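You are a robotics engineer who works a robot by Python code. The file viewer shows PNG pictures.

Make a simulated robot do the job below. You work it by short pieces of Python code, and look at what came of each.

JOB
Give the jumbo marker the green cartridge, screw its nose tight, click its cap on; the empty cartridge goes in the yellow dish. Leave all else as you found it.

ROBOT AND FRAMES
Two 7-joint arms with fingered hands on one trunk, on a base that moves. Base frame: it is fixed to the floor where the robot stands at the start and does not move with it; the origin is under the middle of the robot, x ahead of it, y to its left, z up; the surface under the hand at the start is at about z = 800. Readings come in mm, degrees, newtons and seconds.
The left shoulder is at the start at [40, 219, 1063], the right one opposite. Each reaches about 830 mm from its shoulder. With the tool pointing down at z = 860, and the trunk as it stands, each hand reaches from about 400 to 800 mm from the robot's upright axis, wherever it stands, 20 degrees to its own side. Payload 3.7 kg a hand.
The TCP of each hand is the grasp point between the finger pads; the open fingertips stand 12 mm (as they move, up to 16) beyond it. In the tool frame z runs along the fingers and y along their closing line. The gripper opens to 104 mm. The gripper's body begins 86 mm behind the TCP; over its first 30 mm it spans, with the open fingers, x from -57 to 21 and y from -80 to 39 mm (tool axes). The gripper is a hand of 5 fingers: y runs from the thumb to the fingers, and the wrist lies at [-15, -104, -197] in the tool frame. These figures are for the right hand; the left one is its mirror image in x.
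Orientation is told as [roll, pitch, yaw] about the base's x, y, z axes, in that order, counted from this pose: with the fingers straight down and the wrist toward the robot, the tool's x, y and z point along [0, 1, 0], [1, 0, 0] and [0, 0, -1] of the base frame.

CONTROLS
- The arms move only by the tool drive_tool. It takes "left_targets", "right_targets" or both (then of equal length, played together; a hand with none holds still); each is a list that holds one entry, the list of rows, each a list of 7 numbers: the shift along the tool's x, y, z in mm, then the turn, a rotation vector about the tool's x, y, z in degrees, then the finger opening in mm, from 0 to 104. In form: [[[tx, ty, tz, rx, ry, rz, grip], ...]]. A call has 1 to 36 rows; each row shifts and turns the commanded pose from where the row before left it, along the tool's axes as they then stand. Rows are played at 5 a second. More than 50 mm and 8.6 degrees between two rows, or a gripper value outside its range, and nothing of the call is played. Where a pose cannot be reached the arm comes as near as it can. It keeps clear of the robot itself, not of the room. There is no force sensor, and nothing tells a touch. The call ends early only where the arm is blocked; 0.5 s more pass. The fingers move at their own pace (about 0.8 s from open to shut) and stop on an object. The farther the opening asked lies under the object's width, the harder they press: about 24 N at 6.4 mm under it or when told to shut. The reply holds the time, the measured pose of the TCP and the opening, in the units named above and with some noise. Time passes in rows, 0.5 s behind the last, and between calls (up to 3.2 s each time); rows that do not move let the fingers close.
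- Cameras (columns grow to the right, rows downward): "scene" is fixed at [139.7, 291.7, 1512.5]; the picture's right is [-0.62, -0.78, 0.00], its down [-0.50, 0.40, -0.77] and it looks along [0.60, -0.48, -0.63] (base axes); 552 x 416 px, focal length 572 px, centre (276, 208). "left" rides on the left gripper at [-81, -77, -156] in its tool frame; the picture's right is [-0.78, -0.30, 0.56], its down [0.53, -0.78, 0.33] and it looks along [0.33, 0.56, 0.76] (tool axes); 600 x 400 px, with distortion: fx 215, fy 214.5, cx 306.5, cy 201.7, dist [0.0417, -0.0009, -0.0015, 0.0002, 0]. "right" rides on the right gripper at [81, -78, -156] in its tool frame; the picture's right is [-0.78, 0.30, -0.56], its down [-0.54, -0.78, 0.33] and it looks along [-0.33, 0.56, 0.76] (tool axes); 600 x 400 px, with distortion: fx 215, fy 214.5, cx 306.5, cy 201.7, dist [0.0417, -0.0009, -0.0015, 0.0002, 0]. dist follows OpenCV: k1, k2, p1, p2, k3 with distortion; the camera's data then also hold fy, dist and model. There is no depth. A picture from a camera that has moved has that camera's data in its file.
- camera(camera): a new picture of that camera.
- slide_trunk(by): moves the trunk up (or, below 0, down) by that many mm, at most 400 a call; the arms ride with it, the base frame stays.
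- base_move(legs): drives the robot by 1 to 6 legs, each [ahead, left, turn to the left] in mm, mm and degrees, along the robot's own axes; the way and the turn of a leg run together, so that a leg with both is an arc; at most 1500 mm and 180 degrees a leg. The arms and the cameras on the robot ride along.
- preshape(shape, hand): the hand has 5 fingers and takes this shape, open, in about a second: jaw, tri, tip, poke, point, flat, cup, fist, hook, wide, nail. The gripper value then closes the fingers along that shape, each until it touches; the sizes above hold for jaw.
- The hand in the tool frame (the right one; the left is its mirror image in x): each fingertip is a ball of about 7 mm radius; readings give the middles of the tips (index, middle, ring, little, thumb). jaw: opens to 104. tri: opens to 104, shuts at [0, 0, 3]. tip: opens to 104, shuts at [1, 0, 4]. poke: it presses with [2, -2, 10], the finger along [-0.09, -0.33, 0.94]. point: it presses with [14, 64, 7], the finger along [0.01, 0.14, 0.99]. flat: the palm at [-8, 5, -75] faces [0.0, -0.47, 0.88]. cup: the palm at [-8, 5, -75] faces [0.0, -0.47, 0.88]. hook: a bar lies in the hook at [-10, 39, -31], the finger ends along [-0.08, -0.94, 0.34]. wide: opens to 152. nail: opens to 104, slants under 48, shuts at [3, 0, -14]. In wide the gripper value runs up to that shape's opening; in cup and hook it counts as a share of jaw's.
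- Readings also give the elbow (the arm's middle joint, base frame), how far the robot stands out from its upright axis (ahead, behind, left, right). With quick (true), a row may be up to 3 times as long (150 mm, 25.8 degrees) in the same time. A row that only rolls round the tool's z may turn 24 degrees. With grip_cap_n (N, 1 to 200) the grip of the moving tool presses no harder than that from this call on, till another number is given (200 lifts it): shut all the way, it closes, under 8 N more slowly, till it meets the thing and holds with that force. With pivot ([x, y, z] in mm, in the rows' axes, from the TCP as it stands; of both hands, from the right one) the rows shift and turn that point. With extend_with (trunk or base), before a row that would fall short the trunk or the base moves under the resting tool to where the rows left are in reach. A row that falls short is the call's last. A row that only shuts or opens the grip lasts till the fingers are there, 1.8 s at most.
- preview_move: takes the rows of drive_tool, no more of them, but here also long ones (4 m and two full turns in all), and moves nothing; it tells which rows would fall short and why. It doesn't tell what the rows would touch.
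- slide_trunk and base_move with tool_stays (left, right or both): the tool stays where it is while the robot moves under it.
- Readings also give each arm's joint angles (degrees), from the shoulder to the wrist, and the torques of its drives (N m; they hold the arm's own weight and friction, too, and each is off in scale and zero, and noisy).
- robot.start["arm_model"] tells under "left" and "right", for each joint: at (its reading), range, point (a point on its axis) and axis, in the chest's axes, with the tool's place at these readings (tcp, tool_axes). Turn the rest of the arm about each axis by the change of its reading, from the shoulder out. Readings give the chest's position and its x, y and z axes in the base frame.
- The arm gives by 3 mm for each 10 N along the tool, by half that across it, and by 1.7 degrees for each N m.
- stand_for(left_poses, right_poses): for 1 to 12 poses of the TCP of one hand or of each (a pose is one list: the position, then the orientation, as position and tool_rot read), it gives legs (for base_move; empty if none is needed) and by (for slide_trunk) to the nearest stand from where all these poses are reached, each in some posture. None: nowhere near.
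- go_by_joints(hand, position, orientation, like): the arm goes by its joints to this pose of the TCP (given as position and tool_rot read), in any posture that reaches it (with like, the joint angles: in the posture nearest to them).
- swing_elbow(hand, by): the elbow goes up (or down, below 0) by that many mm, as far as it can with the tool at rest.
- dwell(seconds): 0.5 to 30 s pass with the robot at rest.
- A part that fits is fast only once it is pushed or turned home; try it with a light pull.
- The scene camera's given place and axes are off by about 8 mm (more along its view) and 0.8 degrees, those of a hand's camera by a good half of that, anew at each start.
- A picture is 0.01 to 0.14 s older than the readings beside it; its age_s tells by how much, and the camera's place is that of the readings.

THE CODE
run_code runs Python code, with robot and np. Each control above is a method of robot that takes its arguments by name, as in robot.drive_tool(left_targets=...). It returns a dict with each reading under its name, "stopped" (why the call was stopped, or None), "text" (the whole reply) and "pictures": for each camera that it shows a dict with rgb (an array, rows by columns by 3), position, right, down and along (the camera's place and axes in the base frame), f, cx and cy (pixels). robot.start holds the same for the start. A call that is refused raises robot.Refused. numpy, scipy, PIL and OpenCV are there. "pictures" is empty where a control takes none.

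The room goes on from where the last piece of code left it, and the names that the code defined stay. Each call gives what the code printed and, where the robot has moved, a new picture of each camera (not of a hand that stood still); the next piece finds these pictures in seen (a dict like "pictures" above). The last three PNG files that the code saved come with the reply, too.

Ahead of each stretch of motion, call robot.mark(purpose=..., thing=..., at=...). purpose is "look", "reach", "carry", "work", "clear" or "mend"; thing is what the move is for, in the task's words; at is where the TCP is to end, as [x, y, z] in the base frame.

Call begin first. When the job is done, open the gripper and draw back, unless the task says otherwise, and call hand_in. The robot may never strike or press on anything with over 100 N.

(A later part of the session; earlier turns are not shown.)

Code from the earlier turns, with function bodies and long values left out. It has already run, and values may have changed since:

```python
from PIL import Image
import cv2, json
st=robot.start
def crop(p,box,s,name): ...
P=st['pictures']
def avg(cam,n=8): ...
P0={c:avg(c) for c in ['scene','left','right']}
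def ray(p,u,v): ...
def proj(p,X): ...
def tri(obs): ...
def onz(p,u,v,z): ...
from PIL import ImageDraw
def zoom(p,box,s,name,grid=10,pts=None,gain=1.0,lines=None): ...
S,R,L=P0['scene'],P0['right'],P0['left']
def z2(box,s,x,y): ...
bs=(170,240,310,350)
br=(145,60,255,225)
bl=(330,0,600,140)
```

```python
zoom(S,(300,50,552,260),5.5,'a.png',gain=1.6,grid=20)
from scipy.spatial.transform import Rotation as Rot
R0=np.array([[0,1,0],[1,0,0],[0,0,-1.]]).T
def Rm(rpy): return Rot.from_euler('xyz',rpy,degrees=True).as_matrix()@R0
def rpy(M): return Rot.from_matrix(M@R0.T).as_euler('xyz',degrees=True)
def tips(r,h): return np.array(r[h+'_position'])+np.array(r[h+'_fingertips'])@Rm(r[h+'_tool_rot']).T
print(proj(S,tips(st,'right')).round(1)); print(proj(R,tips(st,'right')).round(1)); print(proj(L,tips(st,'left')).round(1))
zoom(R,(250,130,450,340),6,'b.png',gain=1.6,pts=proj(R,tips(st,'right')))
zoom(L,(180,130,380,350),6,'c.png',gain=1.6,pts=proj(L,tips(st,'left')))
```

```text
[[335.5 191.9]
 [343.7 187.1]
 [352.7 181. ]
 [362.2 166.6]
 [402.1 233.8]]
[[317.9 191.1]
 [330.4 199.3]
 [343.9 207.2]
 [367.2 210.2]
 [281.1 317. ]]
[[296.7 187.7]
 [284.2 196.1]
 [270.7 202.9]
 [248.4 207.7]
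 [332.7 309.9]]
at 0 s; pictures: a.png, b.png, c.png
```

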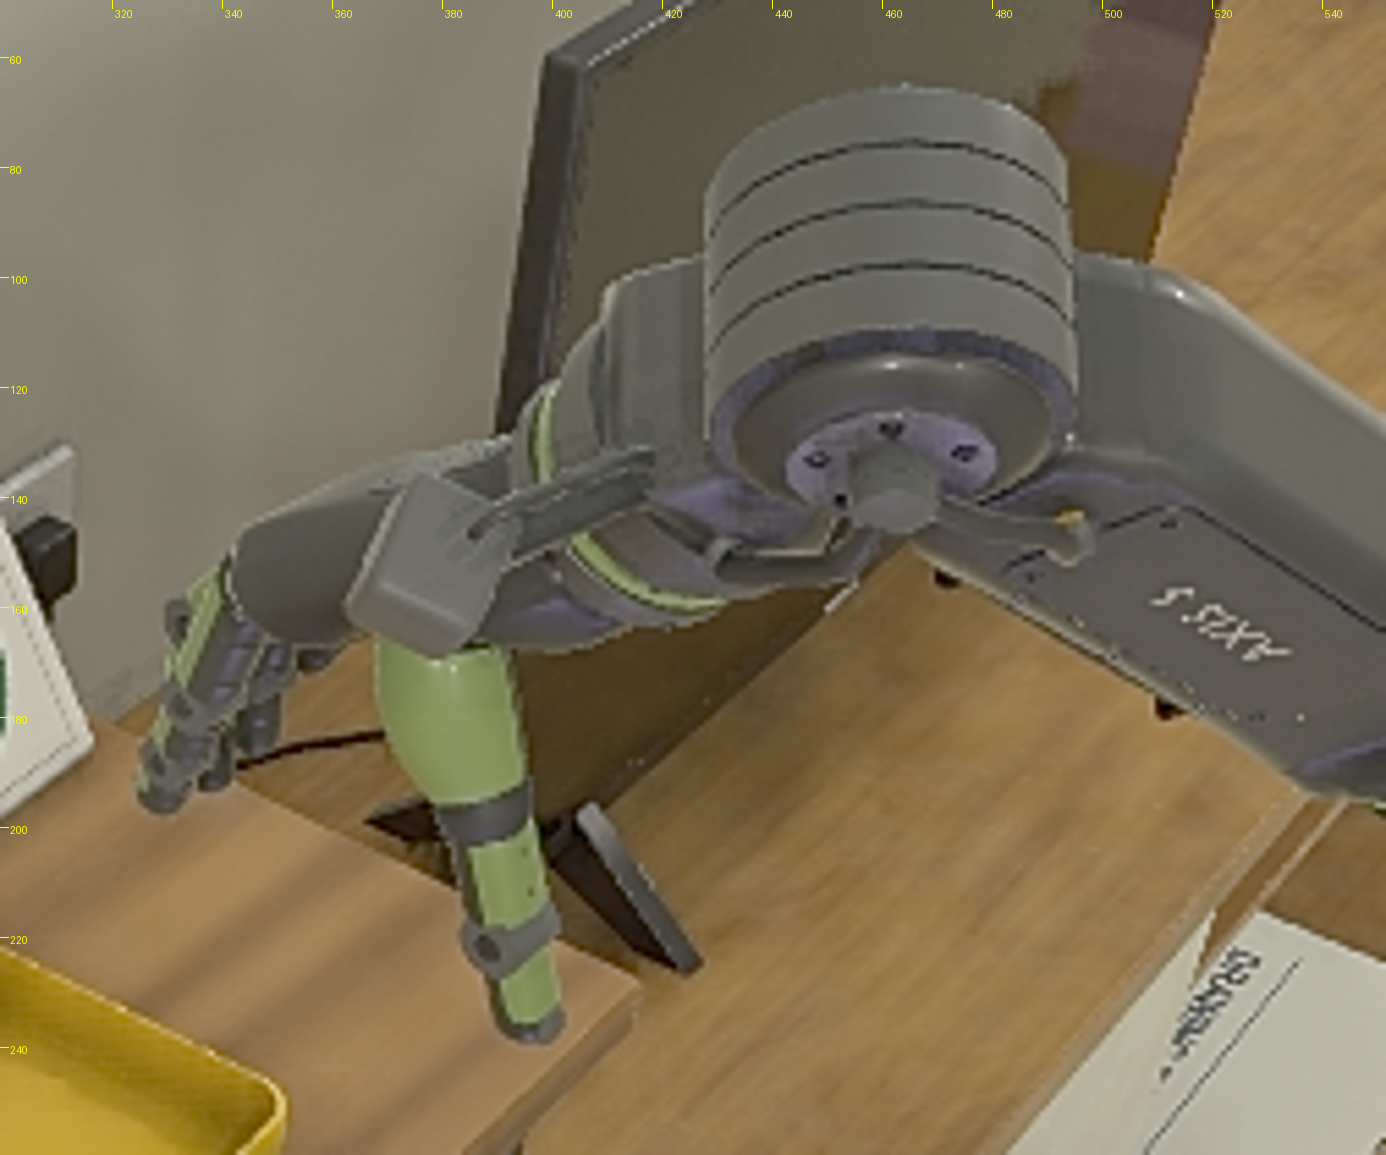

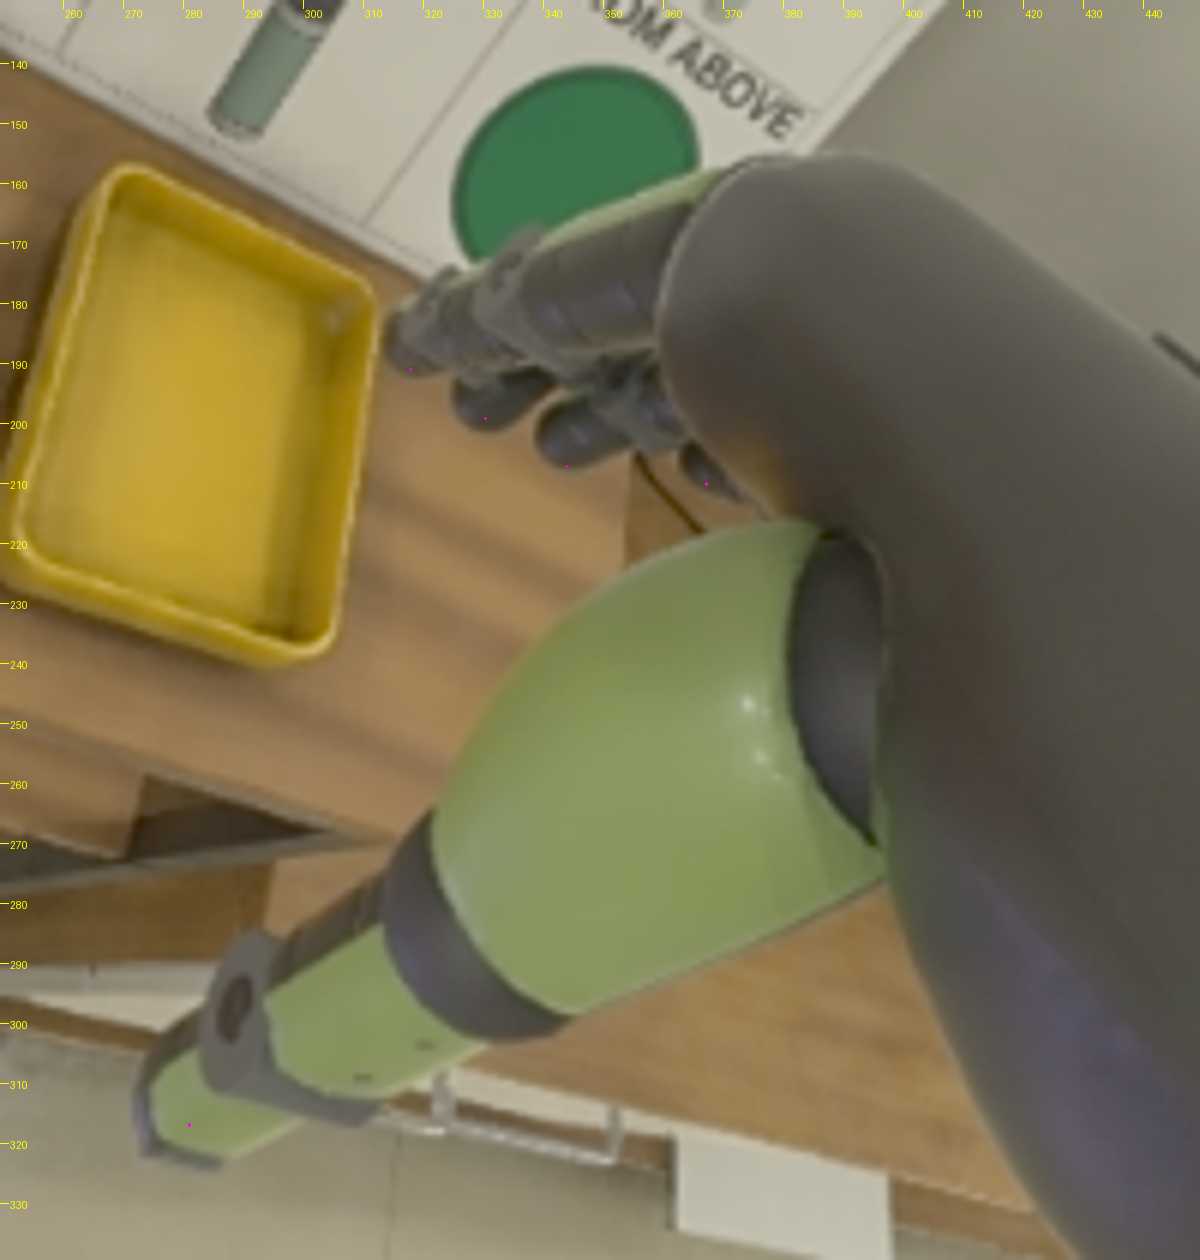

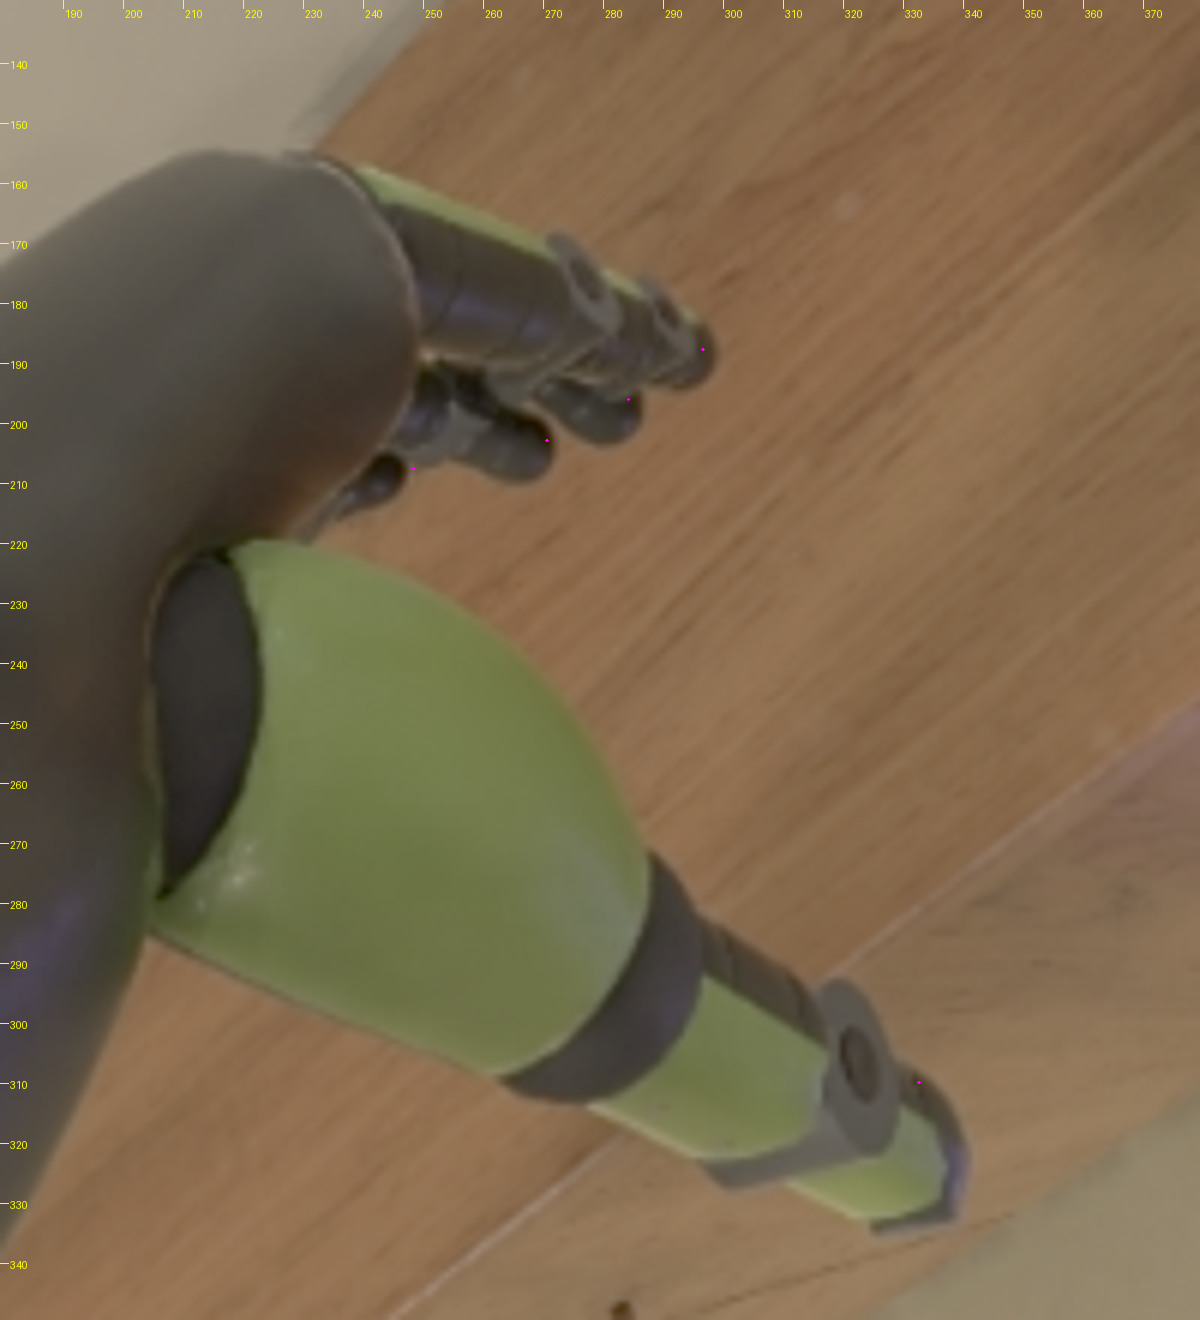

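```python
zoom(L,(300,30,500,230),6,'a.png',gain=1.6)
zoom(R,(170,0,460,130),5,'b.png',gain=1.2)
zoom(S,(315,150,415,250),10,'c.png',gain=1.6)
```

```text
at 0 s; pictures: a.png, b.png, c.png
```

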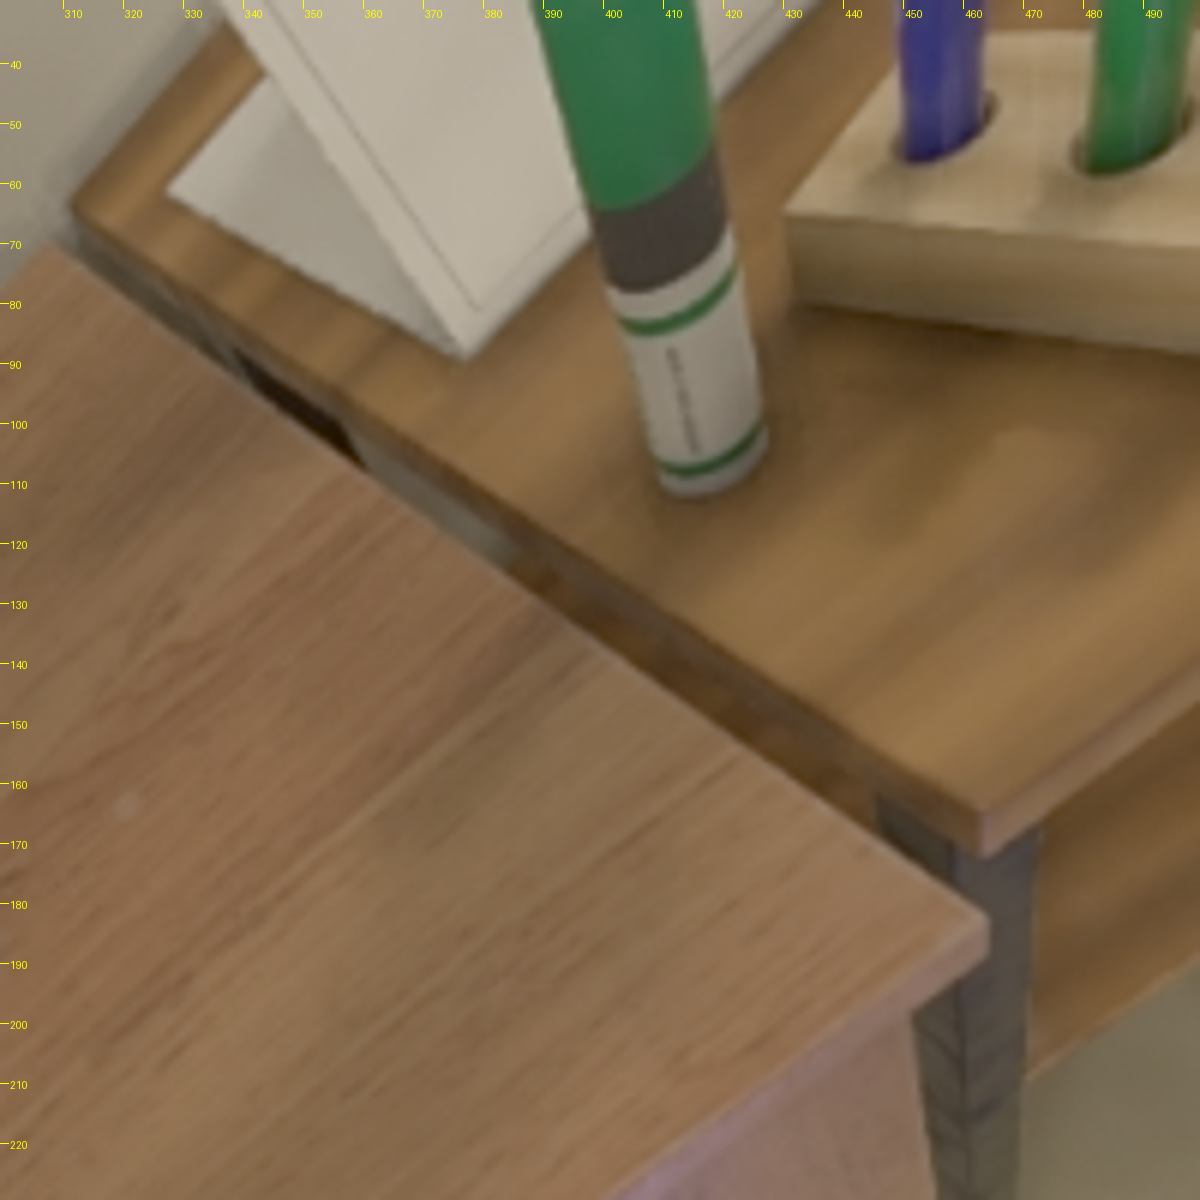

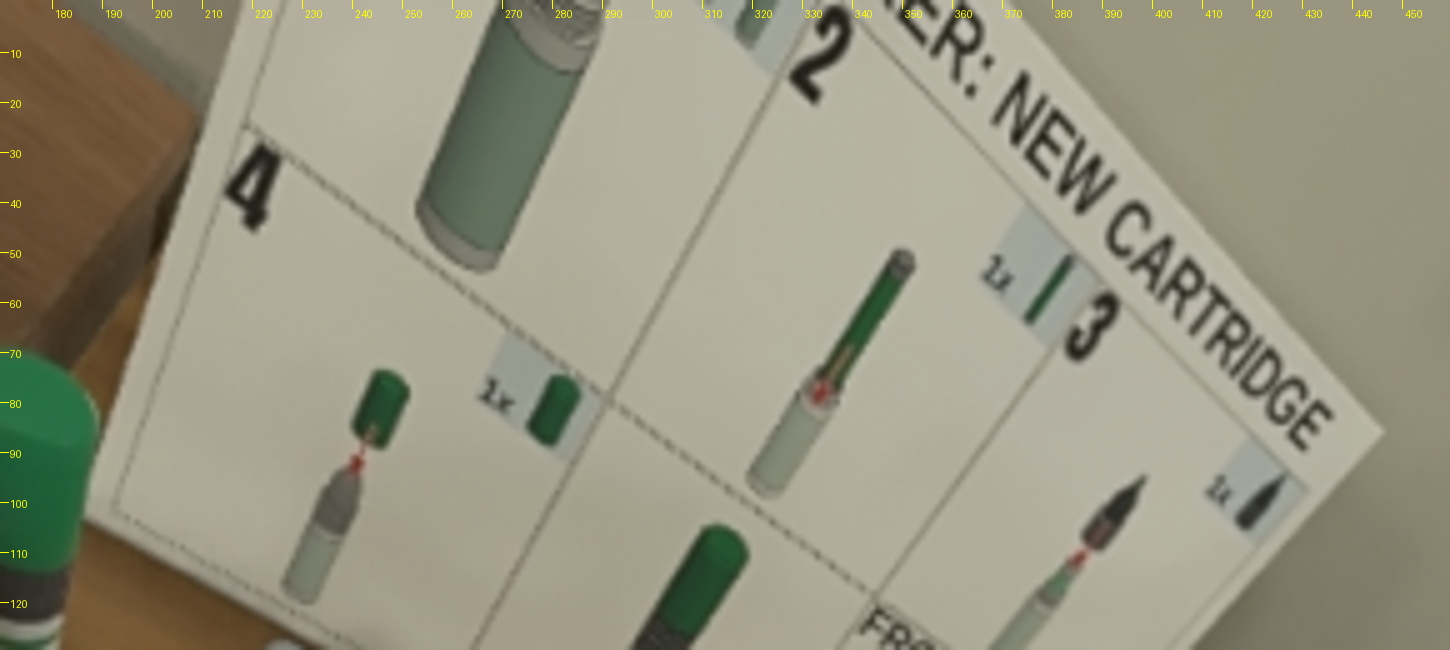

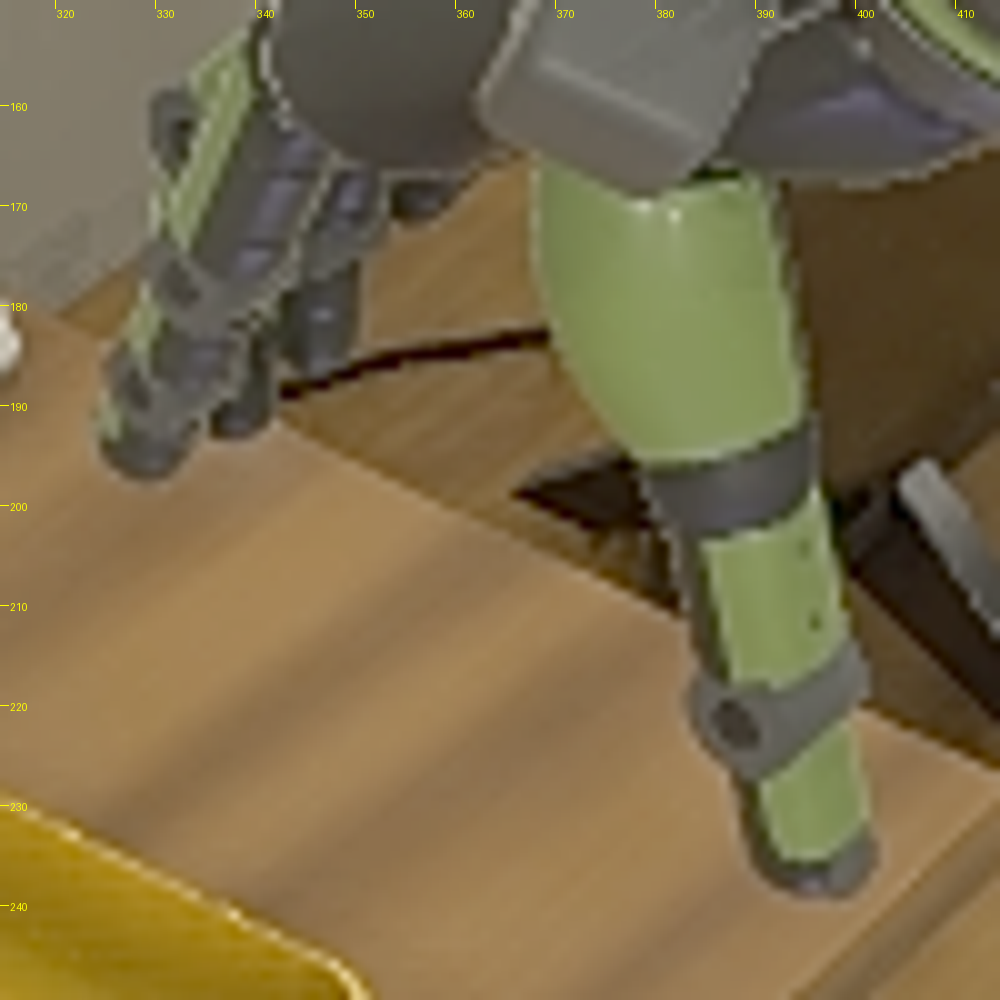

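```python
from scipy.optimize import least_squares
for c in P0: P0[c]['cam']=c
CORR={c:np.zeros(6) for c in P0}
def cor(p,c=None):
    c=CORR[p['cam']] if c is None else c
    M=np.c_[p['right'],p['down'],p['along']]
    U,_,Vt=np.linalg.svd(M); M=U@Vt
    q=dict(p); q['position']=np.array(p['position'])+M@c[:3]
    M2=M@Rot.from_rotvec(np.radians(c[3:])).as_matrix()
    q['right'],q['down'],q['along']=M2.T
    return q
OBS=[]  # (name or xyz, pic, u, v, sigma)
def add(name,*o,sig=0.5):
    for p,uv in o: OBS.append((name,p,uv[0],uv[1],sig))
sa=lambda x,y:(S,z2((170,240),9,x,y)); sb=lambda x,y:(S,z2((110,50),6,x,y)); sc=lambda x,y:(S,z2((50,170),3.5,x,y)); sd=lambda x,y:(S,z2((315,150),10,x,y))
ra=lambda x,y:(R,z2((145,60),8,x,y)); rb=lambda x,y:(R,z2((80,40),4,x,y)); rc=lambda x,y:(R,z2((170,0),5,x,y)); rd=lambda x,y:(R,z2((250,130),6,x,y))
la=lambda x,y:(L,z2((370,0),7,x,y)); lb=lambda x,y:(L,z2((300,30),6,x,y)); lc=lambda x,y:(L,z2((180,130),6,x,y))
add('captop',sa(254,225),ra(251,153),la(216,139))
add('blue',sa(572,185),ra(662,585)); add('green',sa(773,262),ra(637,765)); add('red',sa(980,342),ra(610,962))
add('rFL',sa(413,492),ra(472,630),la(425,457))
add('rNL',sa(1030,742),ra(366,1172),la(1160,518),sig=0.7)
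add('rNR',sa(1160,555),ra(648,1215),la(1406,238),sig=0.7)
add('rNLb',sa(1030,858),ra(352,1212),la(1108,646),sig=0.8)
add('ar4',sa(82,25),ra(770,262),la(143,125))
add('ar2',sb(583,586),rc(820,392)); add('ar3',sb(870,368),rc(1077,558))
add('x1',sb(484,828),rc(607,398)); add('x2',sb(804,627),rc(876,597))
add('nosetip',sb(825,258),rc(1145,477))
add('bTR',(S,z2((60,40),4,800,29)),rc(1386,431),sig=0.8)
add('fBL',sc(404,440),rc(114,512),la(70,575),sig=0.7)
add('bBL',sc(395,468),lb(466,362),sig=0.7)
add('bfoot',sc(151,290),lb(165,191),sig=0.7)
add('tBL',sc(52,270),lb(68,205),sig=0.8)
add('tFL',sc(691,768),rb(50,632),lb(985,814),sig=0.8)
add('cabF',sc(696,828),lb(990,916),sig=1)
add('cabB',sc(36,292),lb(50,241),rc(198,122),sig=1.2)
add('disc',sb(1029,745),(R,z2((80,40),4,1063,476)),sig=1.0)
tr=tips(st,'right'); tl=tips(st,'left')
add(tr[0],rd(418,343),sd(148,442),sig=1.0); add(tr[1],rd(487,397),sd(240,405),sig=1.0); add(tr[2],rd(570,433),sd(320,335),sig=1.0); add(tr[4],rd(183,1108),sd(812,845),sig=1.5)
add(tl[0],lc(683,355),sig=1.0); add(tl[1],lc(607,410),sig=1.0); add(tl[2],lc(518,448),sig=1.0); add(tl[4],lc(918,1165),sig=1.5)
PR={'scene':np.array([6,6,10,.6,.6,.6]),'left':np.array([3.5,3.5,5,.4,.4,.4]),'right':np.array([3.5,3.5,5,.4,.4,.4])}
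cams=['scene','left','right']
def BA(verbose=True):
    global PT
    names=sorted({o[0] for o in OBS if isinstance(o[0],str)})
    x0=[CORR[c] for c in cams]+[tri([(cor(o[1]),o[2],o[3]) for o in OBS if isinstance(o[0],str) and o[0]==n])[0] for n in names]
    x0=np.concatenate(x0)
    def f(x):
        cc={c:x[6*i:6*i+6] for i,c in enumerate(cams)}; X=dict(zip(names,x[18:].reshape(-1,3)))
        cache={}; r=[]
        for n,p,u,v,s in OBS:
            if id(p) not in cache: cache[id(p)]=cor(p,cc[p['cam']])
            r+=list((proj(cache[id(p)],X[n] if isinstance(n,str) else n)[0]-[u,v])/s)
        for c in cams: r+=list(cc[c]/PR[c])
        return np.array(r)
    s=least_squares(f,x0,loss='soft_l1',f_scale=2)
    for i,c in enumerate(cams): CORR[c]=s.x[6*i:6*i+6]; print(c,CORR[c].round(2))
    PT=dict(zip(names,s.x[18:].reshape(-1,3)))
    r=f(s.x)
    if verbose:
        for n in names: print(n,PT[n].round(1))
        for i,o in enumerate(OBS):
            e=r[2*i:2*i+2]*o[4]
            if np.linalg.norm(e)>1.0: print('res',o[0],o[1]['cam'],e.round(1))
BA()
```

```text
scene [  4.95   2.37 -14.84   0.39   0.06   0.59]
left [ 0.9  -2.   12.44  0.03  0.41 -0.18]
right [ 0.25  2.32  3.64 -0.56 -0.1  -0.05]
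ar2 [ 877.2 -147.4  962.6]
ar3 [ 908.5 -279.1  974.6]
ar4 [795.4 -25.4 861.3]
bBL [747.2  43.9 798. ]
bTR [ 972.3 -344.1 1065.3]
bfoot [933.6  81.  800.8]
blue [673.4 -54.6 892.4]
cabB [980.3 126.7 792.7]
cabF [508.9  43.6 787.3]
captop [657.2  16.4 939.4]
disc [ 828.4 -278.9  872.8]
fBL [753.4  34.  805.2]
green [635.8 -69.9 892.9]
nosetip [ 927.1 -276.7 1007.1]
rFL [685.4 -23.1 825.8]
rNL [568.2 -70.8 828.3]
rNLb [570.  -71.5 796.8]
rNR [ 588.6 -117.8  826. ]
red [598.7 -85.4 892.9]
tBL [988.6 113.4 794.6]
tFL [528.   31.6 794.5]
x1 [841.6 -85.4 922.7]
x2 [ 865.6 -218.6  923.8]
res [ 582.19649775 -201.3        1025.59335892] right [0.2 1.4]
res [400.69659921 204.6        973.60297742] left [-0.8 -1.3]
at 0 s; pictures: none, as the robot has not moved
```

```python
Sc,Rc,Lc=cor(S),cor(R),cor(L)
def circ(c,r,n=40,ax=(0,0,1)):
    ax=np.array(ax,float);ax/=np.linalg.norm(ax); e1=np.cross([0,1,0],ax);e1/=np.linalg.norm(e1);e2=np.cross(ax,e1)
    t=np.linspace(0,2*np.pi,n,endpoint=False)
    return np.array(c)+r*(np.outer(np.cos(t),e1)+np.outer(np.sin(t),e2))
def zring(p,u,v,xy,r):
    o,d=ray(p,u,v); a=d[0]**2+d[1]**2; oo=o[:2]-xy; b=2*oo@d[:2]; c=oo@oo-r*r
    t=(-b-np.sqrt(b*b-4*a*c))/2/a; return round(o[2]+t*d[2],1)
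def lat(p,u,v,xy):
    o,d=ray(p,u,v); n=np.array([-d[1],d[0]]);n/=np.linalg.norm(n); t=(xy-o[:2])@d[:2]/(d[:2]@d[:2]); return round((o[:2]-xy)@n,1), round(o[2]+t*d[2],1)
M=PT['captop'][:2]
for nm,o in [('capL',sa(186,370)),('capR',sa(351,370)),('noseL',sa(211,520)),('noseR',sa(367,520)),('barL',sa(233,700)),('barR',sa(393,700)),
   ('capL',ra(135,280)),('capR',ra(340,280)),('noseL',ra(128,420)),('noseR',ra(310,460)),('barL',ra(118,580)),('barR',ra(287,600)),
   ('capL',la(163,330)),('capR',la(334,300)),('noseL',la(206,500)),('noseR',la(353,440)),('barL',la(252,670)),('barR',la(389,630))]:
    print(nm,o[0]['cam'],lat(cor(o[0]),*o[1],M))
for nm,o in [('capbot',sa(283,487)),('capbot',ra(230,428)),('capbot',la(265,446)),('nosebot',sa(293,583)),('nosebot',ra(210,511)),('nosebot',la(290,541)),('bot',sa(325,866)),('bot',ra(195,718)),('bot',la(348,782))]:
    print(nm,zring(cor(o[0]),*o[1],M,13))
G=PT['green'][:2]
for nm,o in [('gL',sa(731,420)),('gR',sa(824,420)),('topL',sa(727,280)),('topR',sa(821,280)),('gL',la(790,250)),('gR',la(912,240))]:
    print(nm,lat(cor(o[0]),*o[1],G))
print('dish', tri([(Sc,*sc(838,168)[1]),(Rc,*rb(930,550)[1])]),tri([(Sc,*sc(1058,285)[1]),(Rc,*rb(895,795)[1])]),tri([(Sc,*sc(930,403)[1]),(Rc,*rb(688,732)[1])]),tri([(Sc,*sc(705,270)[1]),(Rc,*rb(762,472)[1])]))
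print('table FR',onz(Sc,*sc(1283,208)[1],796),'right edge',onz(Sc,*sc(1000,65)[1],796))
print('board BR',onz(Sc,*sc(935,55)[1],798))
# top view
def topview(p,z,name,x0=480,x1=1000,y0=-480,y1=200,s=2):
    ys=np.arange(y1,y0,-1/s); xs=np.arange(x1,x0,-1/s); YY,XX=np.meshgrid(ys,xs)
    uv=proj(p,np.c_[XX.ravel(),YY.ravel(),np.full(XX.size,z)]).astype(np.float32).reshape(*XX.shape,2)
    im=Image.fromarray(cv2.remap(p['rgb'],uv[...,0],uv[...,1],cv2.INTER_CUBIC)); d=ImageDraw.Draw(im)
    for x in range(500,x1,50): d.line([0,(x1-x)*s,im.width,(x1-x)*s],fill=(255,255,255)); d.text((2,(x1-x)*s),str(x))
    for y in range(-450,y1,50): d.line([(y1-y)*s,0,(y1-y)*s,im.height],fill=(255,255,255)); d.text(((y1-y)*s+2,2),str(y))
    im.save(name)
topview(Sc,796,'a.png'); topview(Rc,796,'b.png')
```

```text
capL scene (np.float64(14.0), np.float64(909.7))
capR scene (np.float64(-12.5), np.float64(904.1))
noseL scene (np.float64(13.5), np.float64(873.5))
noseR scene (np.float64(-12.2), np.float64(867.7))
barL scene (np.float64(14.2), np.float64(827.8))
barR scene (np.float64(-13.1), np.float64(821.2))
capL right (np.float64(12.9), np.float64(906.1))
capR right (np.float64(-13.2), np.float64(921.5))
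noseL right (np.float64(12.9), np.float64(871.7))
noseR right (np.float64(-13.6), np.float64(875.7))
barL right (np.float64(13.0), np.float64(823.1))
barR right (np.float64(-14.2), np.float64(831.0))
capL left (np.float64(13.5), np.float64(914.7))
capR left (np.float64(-12.3), np.float64(903.1))
noseL left (np.float64(13.7), np.float64(877.1))
noseR left (np.float64(-11.8), np.float64(874.1))
barL left (np.float64(13.7), np.float64(829.8))
barR left (np.float64(-12.5), np.float64(824.3))
capbot 892.4
capbot 893.3
capbot 892.3
nosebot 869.0
nosebot 869.7
nosebot 869.7
bot 795.0
bot 798.4
bot 797.5
gL (np.float64(8.6), np.float64(854.5))
gR (np.float64(-7.7), np.float64(853.4))
topL (np.float64(8.1), np.float64(889.3))
topR (np.float64(-8.1), np.float64(888.2))
gL (np.float64(8.2), np.float64(854.9))
gR (np.float64(-8.1), np.float64(848.9))
dish (array([ 751.3, -233.4,  836.7]), [2.3, 2.3]) (array([ 624.4, -274.3,  816.5]), [0.7, 0.7]) (array([ 596.4, -163.5,  825.6]), [1.6, 1.6]) (array([ 737.5, -135.4,  827.2]), [0.4, 0.4])
table FR [ 603.7 -430.1  796. ] right edge [ 797.1 -400.6  796. ]
board BR [ 827.4 -375.4  798. ]
at 0 s; pictures: a.png, b.png
```

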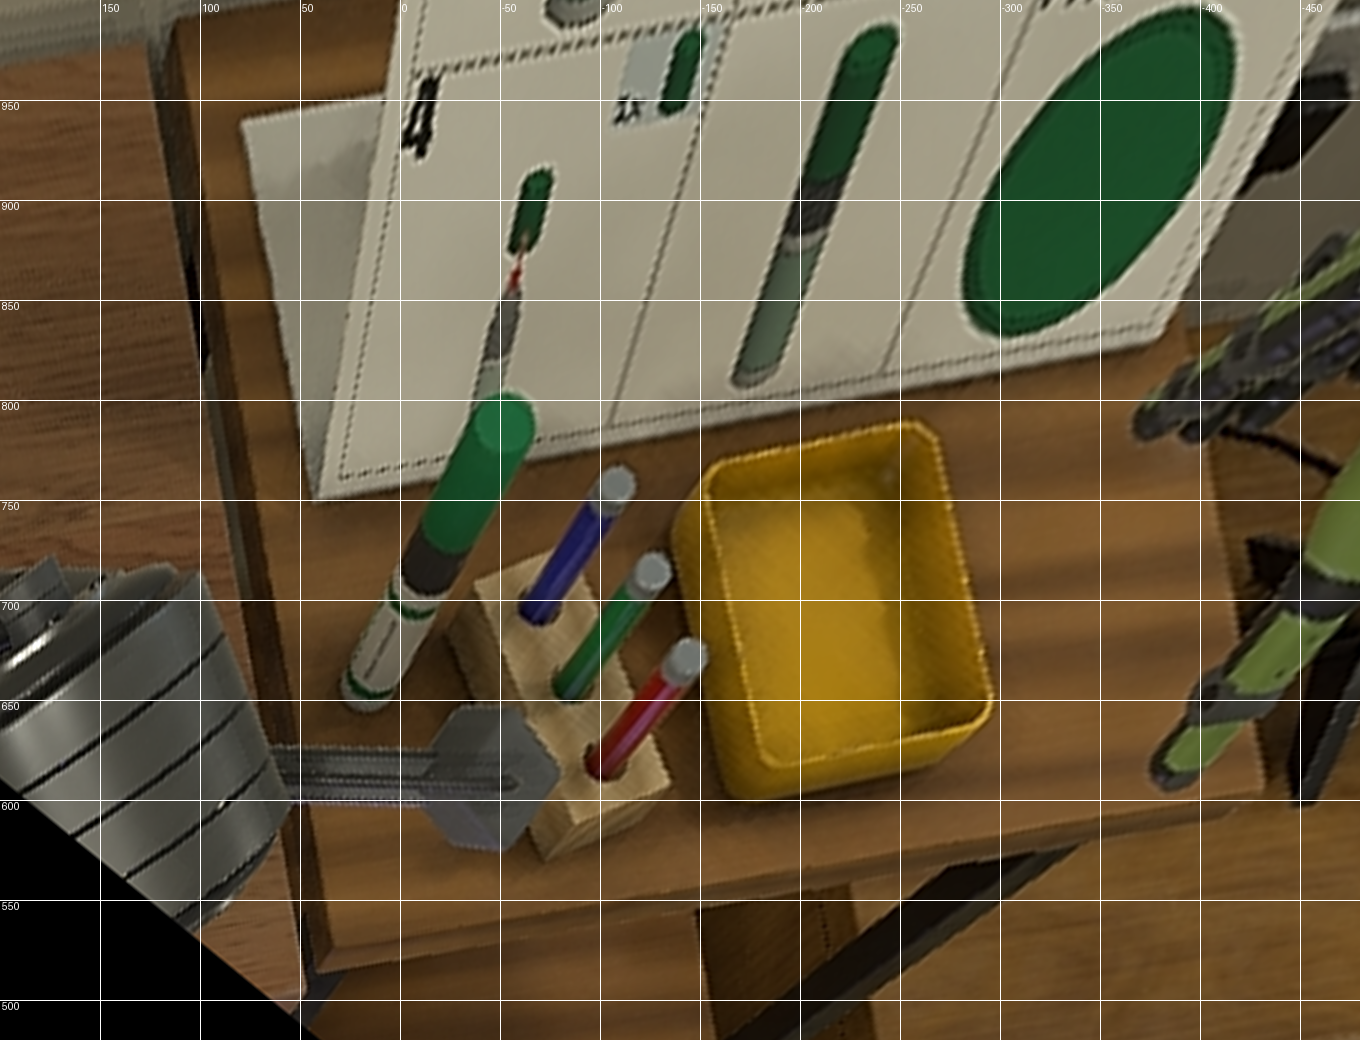

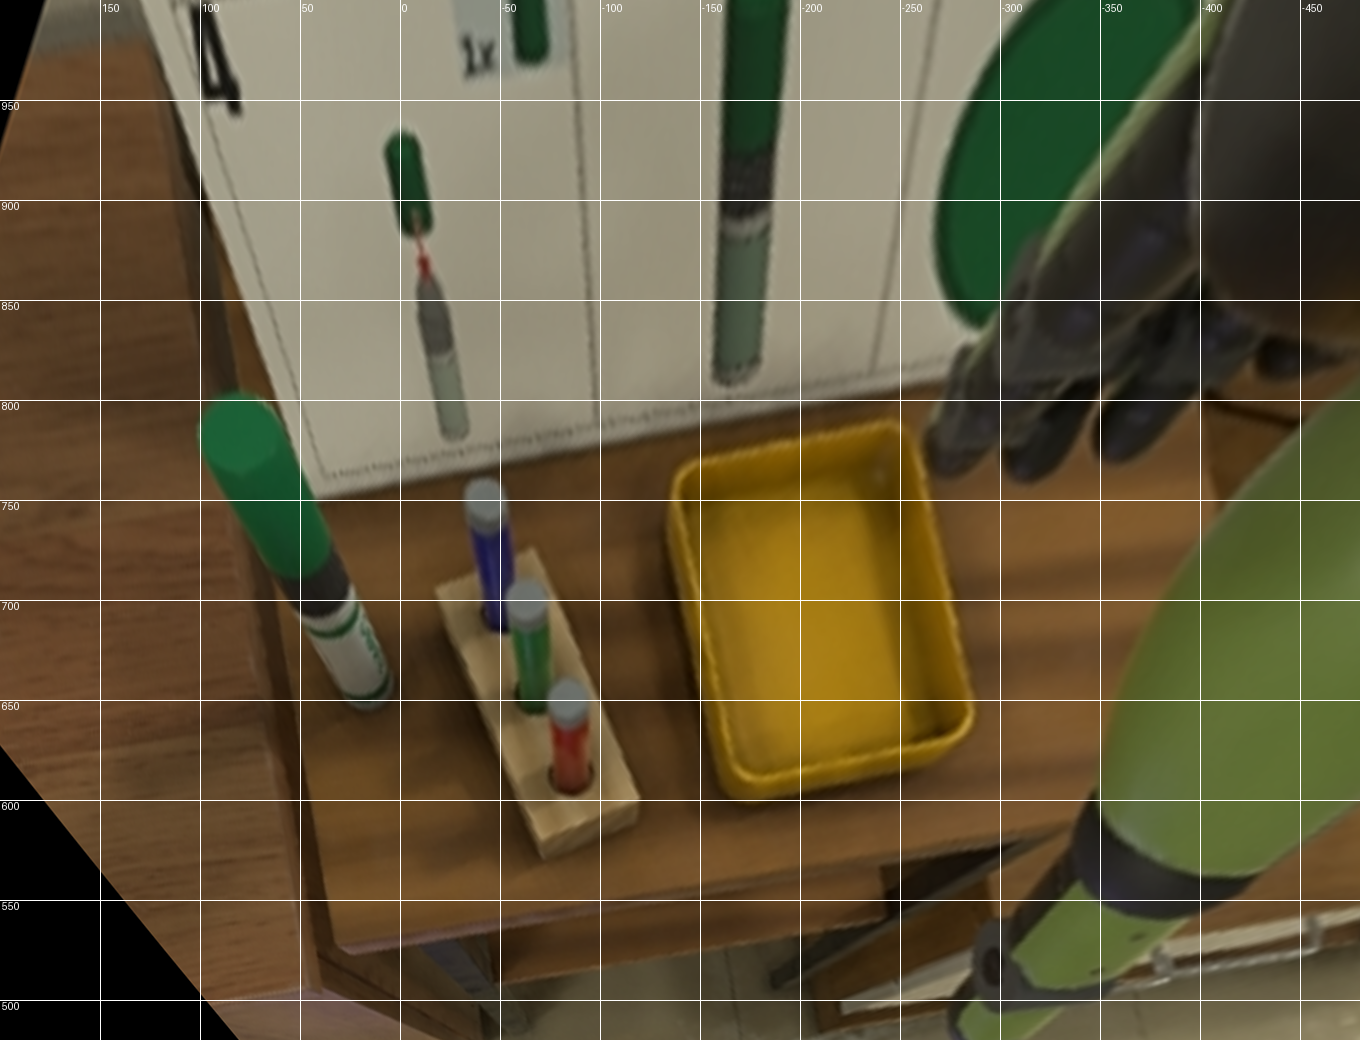

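```python
AM=st['arm_model']
def FK(h,q,r=None):
    r=r or last; m=AM[h]; Rr=np.eye(3); t=np.zeros(3); pts=[];axs=[]
    for i in range(7):
        p=Rr@np.array(m['point'][i])+t; a=Rr@np.array(m['axis'][i]); pts.append(p);axs.append(a)
        Q=Rot.from_rotvec(a/np.linalg.norm(a)*np.radians(q[i]-m['at'][i])).as_matrix()
        Rr=Q@Rr; t=Q@(t-p)+p
    C=np.array(r['chest axes']).T; c=np.array(r['chest position'])
    return C@(Rr@np.array(m['tcp'])+t)+c, C@Rr@np.array(m['tool_axes']).T, np.array(pts)@C.T+c, np.array(axs)@C.T
last=st
CMD={h:(np.array(st[h+'_position']),Rm(st[h+'_tool_rot'])) for h in ['left','right']}
GR={'left':104.,'right':104.}
def row(p0,Ra,p1,Rb,g):
    return [float(v) for v in list(Ra.T@(np.array(p1)-p0))+list(Rot.from_matrix(Ra.T@Rb).as_rotvec(degrees=True))+[g]]
def rows_from(h,poses):
    p,Ra=CMD[h]; out=[]
    for p1,Rb,g in poses:
        out.append(row(p,Ra,p1,Rb,g)); p,Ra=np.array(p1,float),Rb
    return out
def Rside(phi,th):
    f,t=np.radians([phi,th]); z=np.array([np.cos(f)*np.cos(t),np.sin(f)*np.cos(t),-np.sin(t)]); y=np.array([-np.sin(f),np.cos(f),0]); return np.c_[np.cross(y,z),y,z]
def Ry(yaw): return Rm([0,0,yaw])
for phi in [-100,-90,-75,-60]:
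    Rl=Rside(phi,15); p=np.array([657,16,847.])
    r=robot.preview_move(left_targets=[rows_from('left',[(p-80*Rl[:,2],Rl,70),(p,Rl,70)])]); print(phi,r['text'])
for seq in [[0,-20,-40,-60,-80,-100,-120],[30,60,90,110,130,150,170,190,210]]:
    r=robot.preview_move(right_targets=[rows_from('right',[([657,16,980],Ry(seq[0]),60)]+[([657,16,885],Ry(y),60) for y in seq])]); print(seq,r['text'])
print(r.keys())
```

```text
-100 every row is in reach
left fingertips at the last pose, as now bent (base frame): [[711.0, 1.0, 853.0], [713.0, 4.0, 836.0], [715.0, 12.0, 821.0], [716.0, 35.0, 812.0], [596.0, 24.0, 847.0]]
-90 every row is in reach
left fingertips at the last pose, as now bent (base frame): [[713.0, 11.0, 853.0], [714.0, 15.0, 837.0], [715.0, 23.0, 821.0], [712.0, 45.0, 812.0], [596.0, 14.0, 847.0]]
-75 every row is in reach
left fingertips at the last pose, as now bent (base frame): [[712.0, 26.0, 853.0], [712.0, 30.0, 836.0], [711.0, 38.0, 821.0], [702.0, 59.0, 811.0], [598.0, -2.0, 847.0]]
-60 every row is in reach
left fingertips at the last pose, as now bent (base frame): [[707.0, 41.0, 853.0], [706.0, 44.0, 836.0], [703.0, 52.0, 821.0], [689.0, 70.0, 811.0], [605.0, -16.0, 847.0]]
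[0, -20, -40, -60, -80, -100, -120] right hand would fall short: row 5, 6, 7, 8 (row 5: joint 2 at its end (1 is at the shoulder); short by 1.0 mm and 14.0 degrees; no clear posture reaches the last pose from here; it does with the base 200.0 mm ahead and 0.0 to the left; with extend_with the robot looks for a place from which the rows are in reach)
right fingertips at the last pose, as now bent (base frame): [[632.0, -38.0, 882.0], [617.0, -30.0, 881.0], [603.0, -21.0, 885.0], [590.0, -12.0, 904.0], [686.0, 67.0, 884.0]]
[30, 60, 90, 110, 130, 150, 170, 190, 210] right hand would fall short: row 3, 4, 5, 6, 7, 8, 9, 10 (row 3: joint 7 at its end (1 is at the shoulder); short by 1.0 mm and 23.0 degrees; no clear posture reaches the last pose from here; it does with the base 300.0 mm ahead and 0.0 to the left; with extend_with the robot looks for a place from which the rows are in reach)
right fingertips at the last pose, as now bent (base frame): [[609.0, -19.0, 882.0], [600.0, -4.0, 881.0], [591.0, 10.0, 885.0], [585.0, 24.0, 904.0], [707.0, 45.0, 884.0]]
dict_keys(['stopped', 'text', 'right hand would fall short', 'right fingertips at the last pose, as now bent (base frame)', 'pictures'])
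at 0 s; pictures: scene
```

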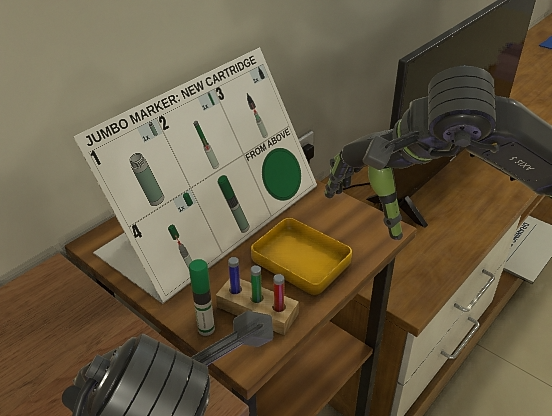

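```python
def IK(h,p,Rt,q0,r=None,it=60):
    q=np.array(q0,float); lo,hi=np.array(AM[h]['range']).T
    for k in range(it):
        t,Rr,pts,axs=FK(h,q,r)
        e=np.r_[(np.array(p)-t)/200,Rot.from_matrix(Rt@Rr.T).as_rotvec()]
        if np.linalg.norm(e)<1e-5: break
        J=np.r_[np.cross(axs,t-pts).T/200,axs.T]
        dq=J.T@np.linalg.solve(J@J.T+1e-4*np.eye(6),e)
        dq*=min(1,0.1/np.abs(dq).max()); q=np.clip(q+np.degrees(dq),lo,hi)
    return q,np.linalg.norm(e)
from scipy.spatial.transform import Slerp
def track(h,q,a,b,n=12):
    sl=Slerp([0,1],Rot.from_matrix([a[1],b[1]]))
    for s in np.linspace(0,1,n+1)[1:]:
        q,e=IK(h,np.array(a[0])*(1-s)+np.array(b[0])*s,sl(s).as_matrix(),q)
    return q,e
np.set_printoptions(suppress=True,linewidth=160)
for phi,th in [(-90,15),(-75,15),(-60,15),(-75,20)]:
    q,e=track('left',st['left_joint angles'],CMD['left'],([657,16,847.],Rside(phi,th)))
    t,Rr,pts,axs=FK('left',q); print(phi,th,q.round(0),round(e,4),'elbow',pts[3].round(0),'wrist',pts[5].round(0),'J6 axis',axs[5].round(2))
q=st['right_joint angles']; a=CMD['right']
for y in [0,30,60,30,0,-30,-60]:
    b=([657,16,885],Ry(y)); q,e=track('right',q,a,b); a=b
    t,Rr,pts,axs=FK('right',q); print(y,q.round(0),round(e,4),'elbow',pts[3].round(0),'wrist',pts[5].round(0))
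for nm,b in [('green',([636,-70,880],Ry(-35))),('dish',([680,-205,900],Ry(-20))),('spot',([665,-340,812],Ry(0))),('cap',([572,0,835],Ry(20)))]:
    q,e=track('right',q,a,b); a=b
    t,Rr,pts,axs=FK('right',q); print(nm,q.round(0),round(e,4),'elbow',pts[3].round(0),'wrist',pts[5].round(0))
# monitor
print(onz(Sc,366,199,760),onz(Sc,425,225,760),[ (z,onz(Sc,400,60,z)) for z in (1000,1050,1100,1150)],[ (z,onz(Sc,390,130,z)) for z in (800,850,900,950)])
```

```text
-90 15 [ 45.  15. -30.  62.  91. -39.  20.] 0.0 elbow [272. 291. 858.] wrist [553. 210. 884.] J6 axis [-0.28 -0.44  0.85]
-75 15 [ 41.  20. -39.  78.  54. -24.  65.] 0.0 elbow [250. 315. 844.] wrist [506. 177. 884.] J6 axis [-0.54 -0.8   0.26]
-60 15 [ 34.  13. -34.  86.   7. -31. 102.] 0.0 elbow [227. 282. 813.] wrist [469. 132. 884.] J6 axis [-0.42 -0.83 -0.36]
-75 20 [ 42.  20. -39.  79.  48. -29.  69.] 0.0 elbow [255. 315. 850.] wrist [507. 173. 900.] J6 axis [-0.55 -0.82  0.14]
0 [  81.    1.  -67.   56. -139.   79. -130.] 0.0 elbow [ 355. -207. 1021.] wrist [ 553.    1. 1082.]
30 [  80.    5.  -62.   55. -123.   69. -166.] 0.0 elbow [ 354. -231. 1015.] wrist [ 574.  -49. 1082.]
60 [  88.   -3.  -68.   23.  -88.   67. -172.] 0.8373 elbow [ 356. -185. 1060.] wrist [ 630.  -82. 1087.]
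30 [  94.    8.  -94.   55.  -96.   54. -160.] 0.0 elbow [ 356. -246. 1084.] wrist [ 574.  -49. 1082.]
0 [  98.    3. -102.   56. -109.   64. -120.] 0.0 elbow [ 355. -215. 1103.] wrist [ 553.    1. 1082.]
-30 [  97.   -9. -105.   40. -110.   79.  -97.] 0.0 elbow [ 348. -148. 1098.] wrist [ 559.   55. 1082.]
-60 [  93.  -21. -103.    9. -112.   92.  -87.] 0.3657 elbow [ 330.  -89. 1075.] wrist [ 595.   37. 1084.]
green [  98.    8. -102.   64. -115.   84.  -87.] 0.0 elbow [ 354. -246. 1105.] wrist [ 542.  -22. 1077.]
dish [  99.   26. -101.   64. -112.   69. -116.] 0.0 elbow [ 330. -342. 1106.] wrist [ 577. -183. 1097.]
spot [  89.   45.  -99.   63. -101.   46. -154.] 0.0 elbow [ 280. -427. 1055.] wrist [ 561. -355. 1009.]
cap [  93.   20. -100.   87. -118.   58. -122.] 0.0 elbow [ 345. -307. 1076.] wrist [ 479.  -50. 1032.]
[ 759.9 -459.2  760. ] [ 623.9 -489.5  760. ] [(1000, array([ 847.7, -621.4, 1000. ])), (1050, array([ 778.4, -533.2, 1050. ])), (1100, array([ 709.1, -445. , 1100. ])), (1150, array([ 639.7, -356.8, 1150. ]))] [(800, array([ 877.7, -658.1,  800. ])), (850, array([ 825.6, -591.8,  850. ])), (900, array([ 773.4, -525.6,  900. ])), (950, array([ 721.2, -459.4,  950. ]))]
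at 0 s; pictures: none, as the robot has not moved
```

```python
def IKm(h,p,Rt,q0,r,marg=8):
    lo,hi=np.array(AM[h]['range']).T; lo=lo+marg; hi=hi-marg; lo[3]=25
    def f(q):
        t,Rr,_,_=FK(h,q,r)
        return np.r_[(np.array(p)-t),Rot.from_matrix(Rt@Rr.T).as_rotvec(degrees=True)*3,(q-q0)*0.01]
    s=least_squares(f,np.clip(q0,lo+.01,hi-.01),bounds=(lo,hi),max_nfev=30); return s.x,np.linalg.norm(s.fun[:6])
for dx,dy,dz in [(0,0,0),(60,0,0),(100,0,0),(100,0,80),(60,60,0)]:
    r=dict(st); r['chest position']=np.array(st['chest position'])+[dx,dy,dz]
    out=[]
    for sgn in (1,-1):
        q=np.array([81,1,-67,56,-139,79,-130.]); ok=None
        for y in np.arange(0,150,10)*sgn:
            q,e=IKm('right',[657,16,885],Ry(y),q,r)
            if e>1.5: break
            ok=(y,q.round(0),FK('right',q,r)[2][3].round(0))
        out.append(ok)
    print(dx,dy,dz,out)
zoom(R,(0,200,300,400),4,'a.png',gain=1.3,grid=20)
for uv in [(0,350),(50,340),(90,350),(110,375),(118,398)]:
    print(uv,[onz(Rc,*uv,z) for z in (100,200,300)])
for uv in [(497,398),(497,355),(520,332),(560,323),(598,322)]:
    print(uv,[onz(Lc,*uv,z) for z in (100,200,300)])
print('leg',onz(Rc,142,256,0),'cab',onz(Rc,118,258,0),onz(Lc,460,260,0))
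```

```text
0 0 0 [(np.int64(30), array([  88.,    8.,  -81.,   55., -107.,   60., -162.]), array([ 357., -245., 1055.])), (np.int64(-40), array([  92.,  -15.,  -89.,   29., -126.,   87.,  -96.]), array([ 341., -117., 1073.]))]
60 0 0 [(np.int64(40), array([  91.,   18.,  -88.,   74., -102.,   57., -160.]), array([ 408., -295., 1069.])), (np.int64(-60), array([  90.,  -13.,  -85.,   41., -129.,  107.,  -72.]), array([ 404., -126., 1066.]))]
100 0 0 [(np.int64(40), array([  84.,   21.,  -77.,   86., -112.,   66., -154.]), array([ 442., -313., 1034.])), (np.int64(-70), array([  99.,  -12., -105.,   49., -101.,  107.,  -53.]), array([ 443., -133., 1108.]))]
100 0 80 [(np.int64(50), array([  92.,   21., -105.,   82.,  -96.,   40., -164.]), array([ 444., -312., 1150.])), (np.int64(-70), array([  85.,  -12.,  -96.,   48., -119.,  107.,  -53.]), array([ 445., -133., 1116.]))]
60 60 0 [(np.int64(40), array([  99.,   26., -100.,   79.,  -91.,   49., -164.]), array([ 391., -280., 1103.])), (np.int64(-80), array([  97.,  -11., -106.,   36., -103.,  107.,  -58.]), array([ 406.,  -80., 1097.]))]
(0, 350) [array([226.3, 124.2, 100. ]), array([246.8, 104.1, 200. ]), array([267.2,  84. , 300. ])]
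(50, 340) [array([266.7,  49.7, 100. ]), array([283.4,  36.5, 200. ]), array([300.2,  23.3, 300. ])]
(90, 350) [array([264.9, -53.8, 100. ]), array([281.8, -57.4, 200. ]), array([298.6, -60.9, 300. ])]
(110, 375) [array([ 219.7, -145.2,  100. ]), array([ 240.8, -140.3,  200. ]), array([ 261.9, -135.4,  300. ])]
(118, 398) [array([ 174. , -203.7,  100. ]), array([ 199.3, -193.4,  200. ]), array([ 224.7, -183. ,  300. ])]
(497, 398) [array([136.7, 217.8, 100. ]), array([161.3, 208.8, 200. ]), array([185.9, 199.9, 300. ])]
(497, 355) [array([225.3, 148.5, 100. ]), array([241.3, 146.3, 200. ]), array([257.2, 144.1, 300. ])]
(520, 332) [array([262.7,  56.1, 100. ]), array([275. ,  62.9, 200. ]), array([287.3,  69.8, 300. ])]
(560, 323) [array([259.7, -41.1, 100. ]), array([272.3, -24.8, 200. ]), array([284.9,  -8.4, 300. ])]
(598, 322) [array([ 243.1, -110.1,  100. ]), array([257.3, -86.9, 200. ]), array([271.5, -63.8, 300. ])]
leg [567.6  10.1   0. ] cab [529.2  73.3   0. ] [512.4  58.4   0. ]
at 0 s; pictures: a.png
```

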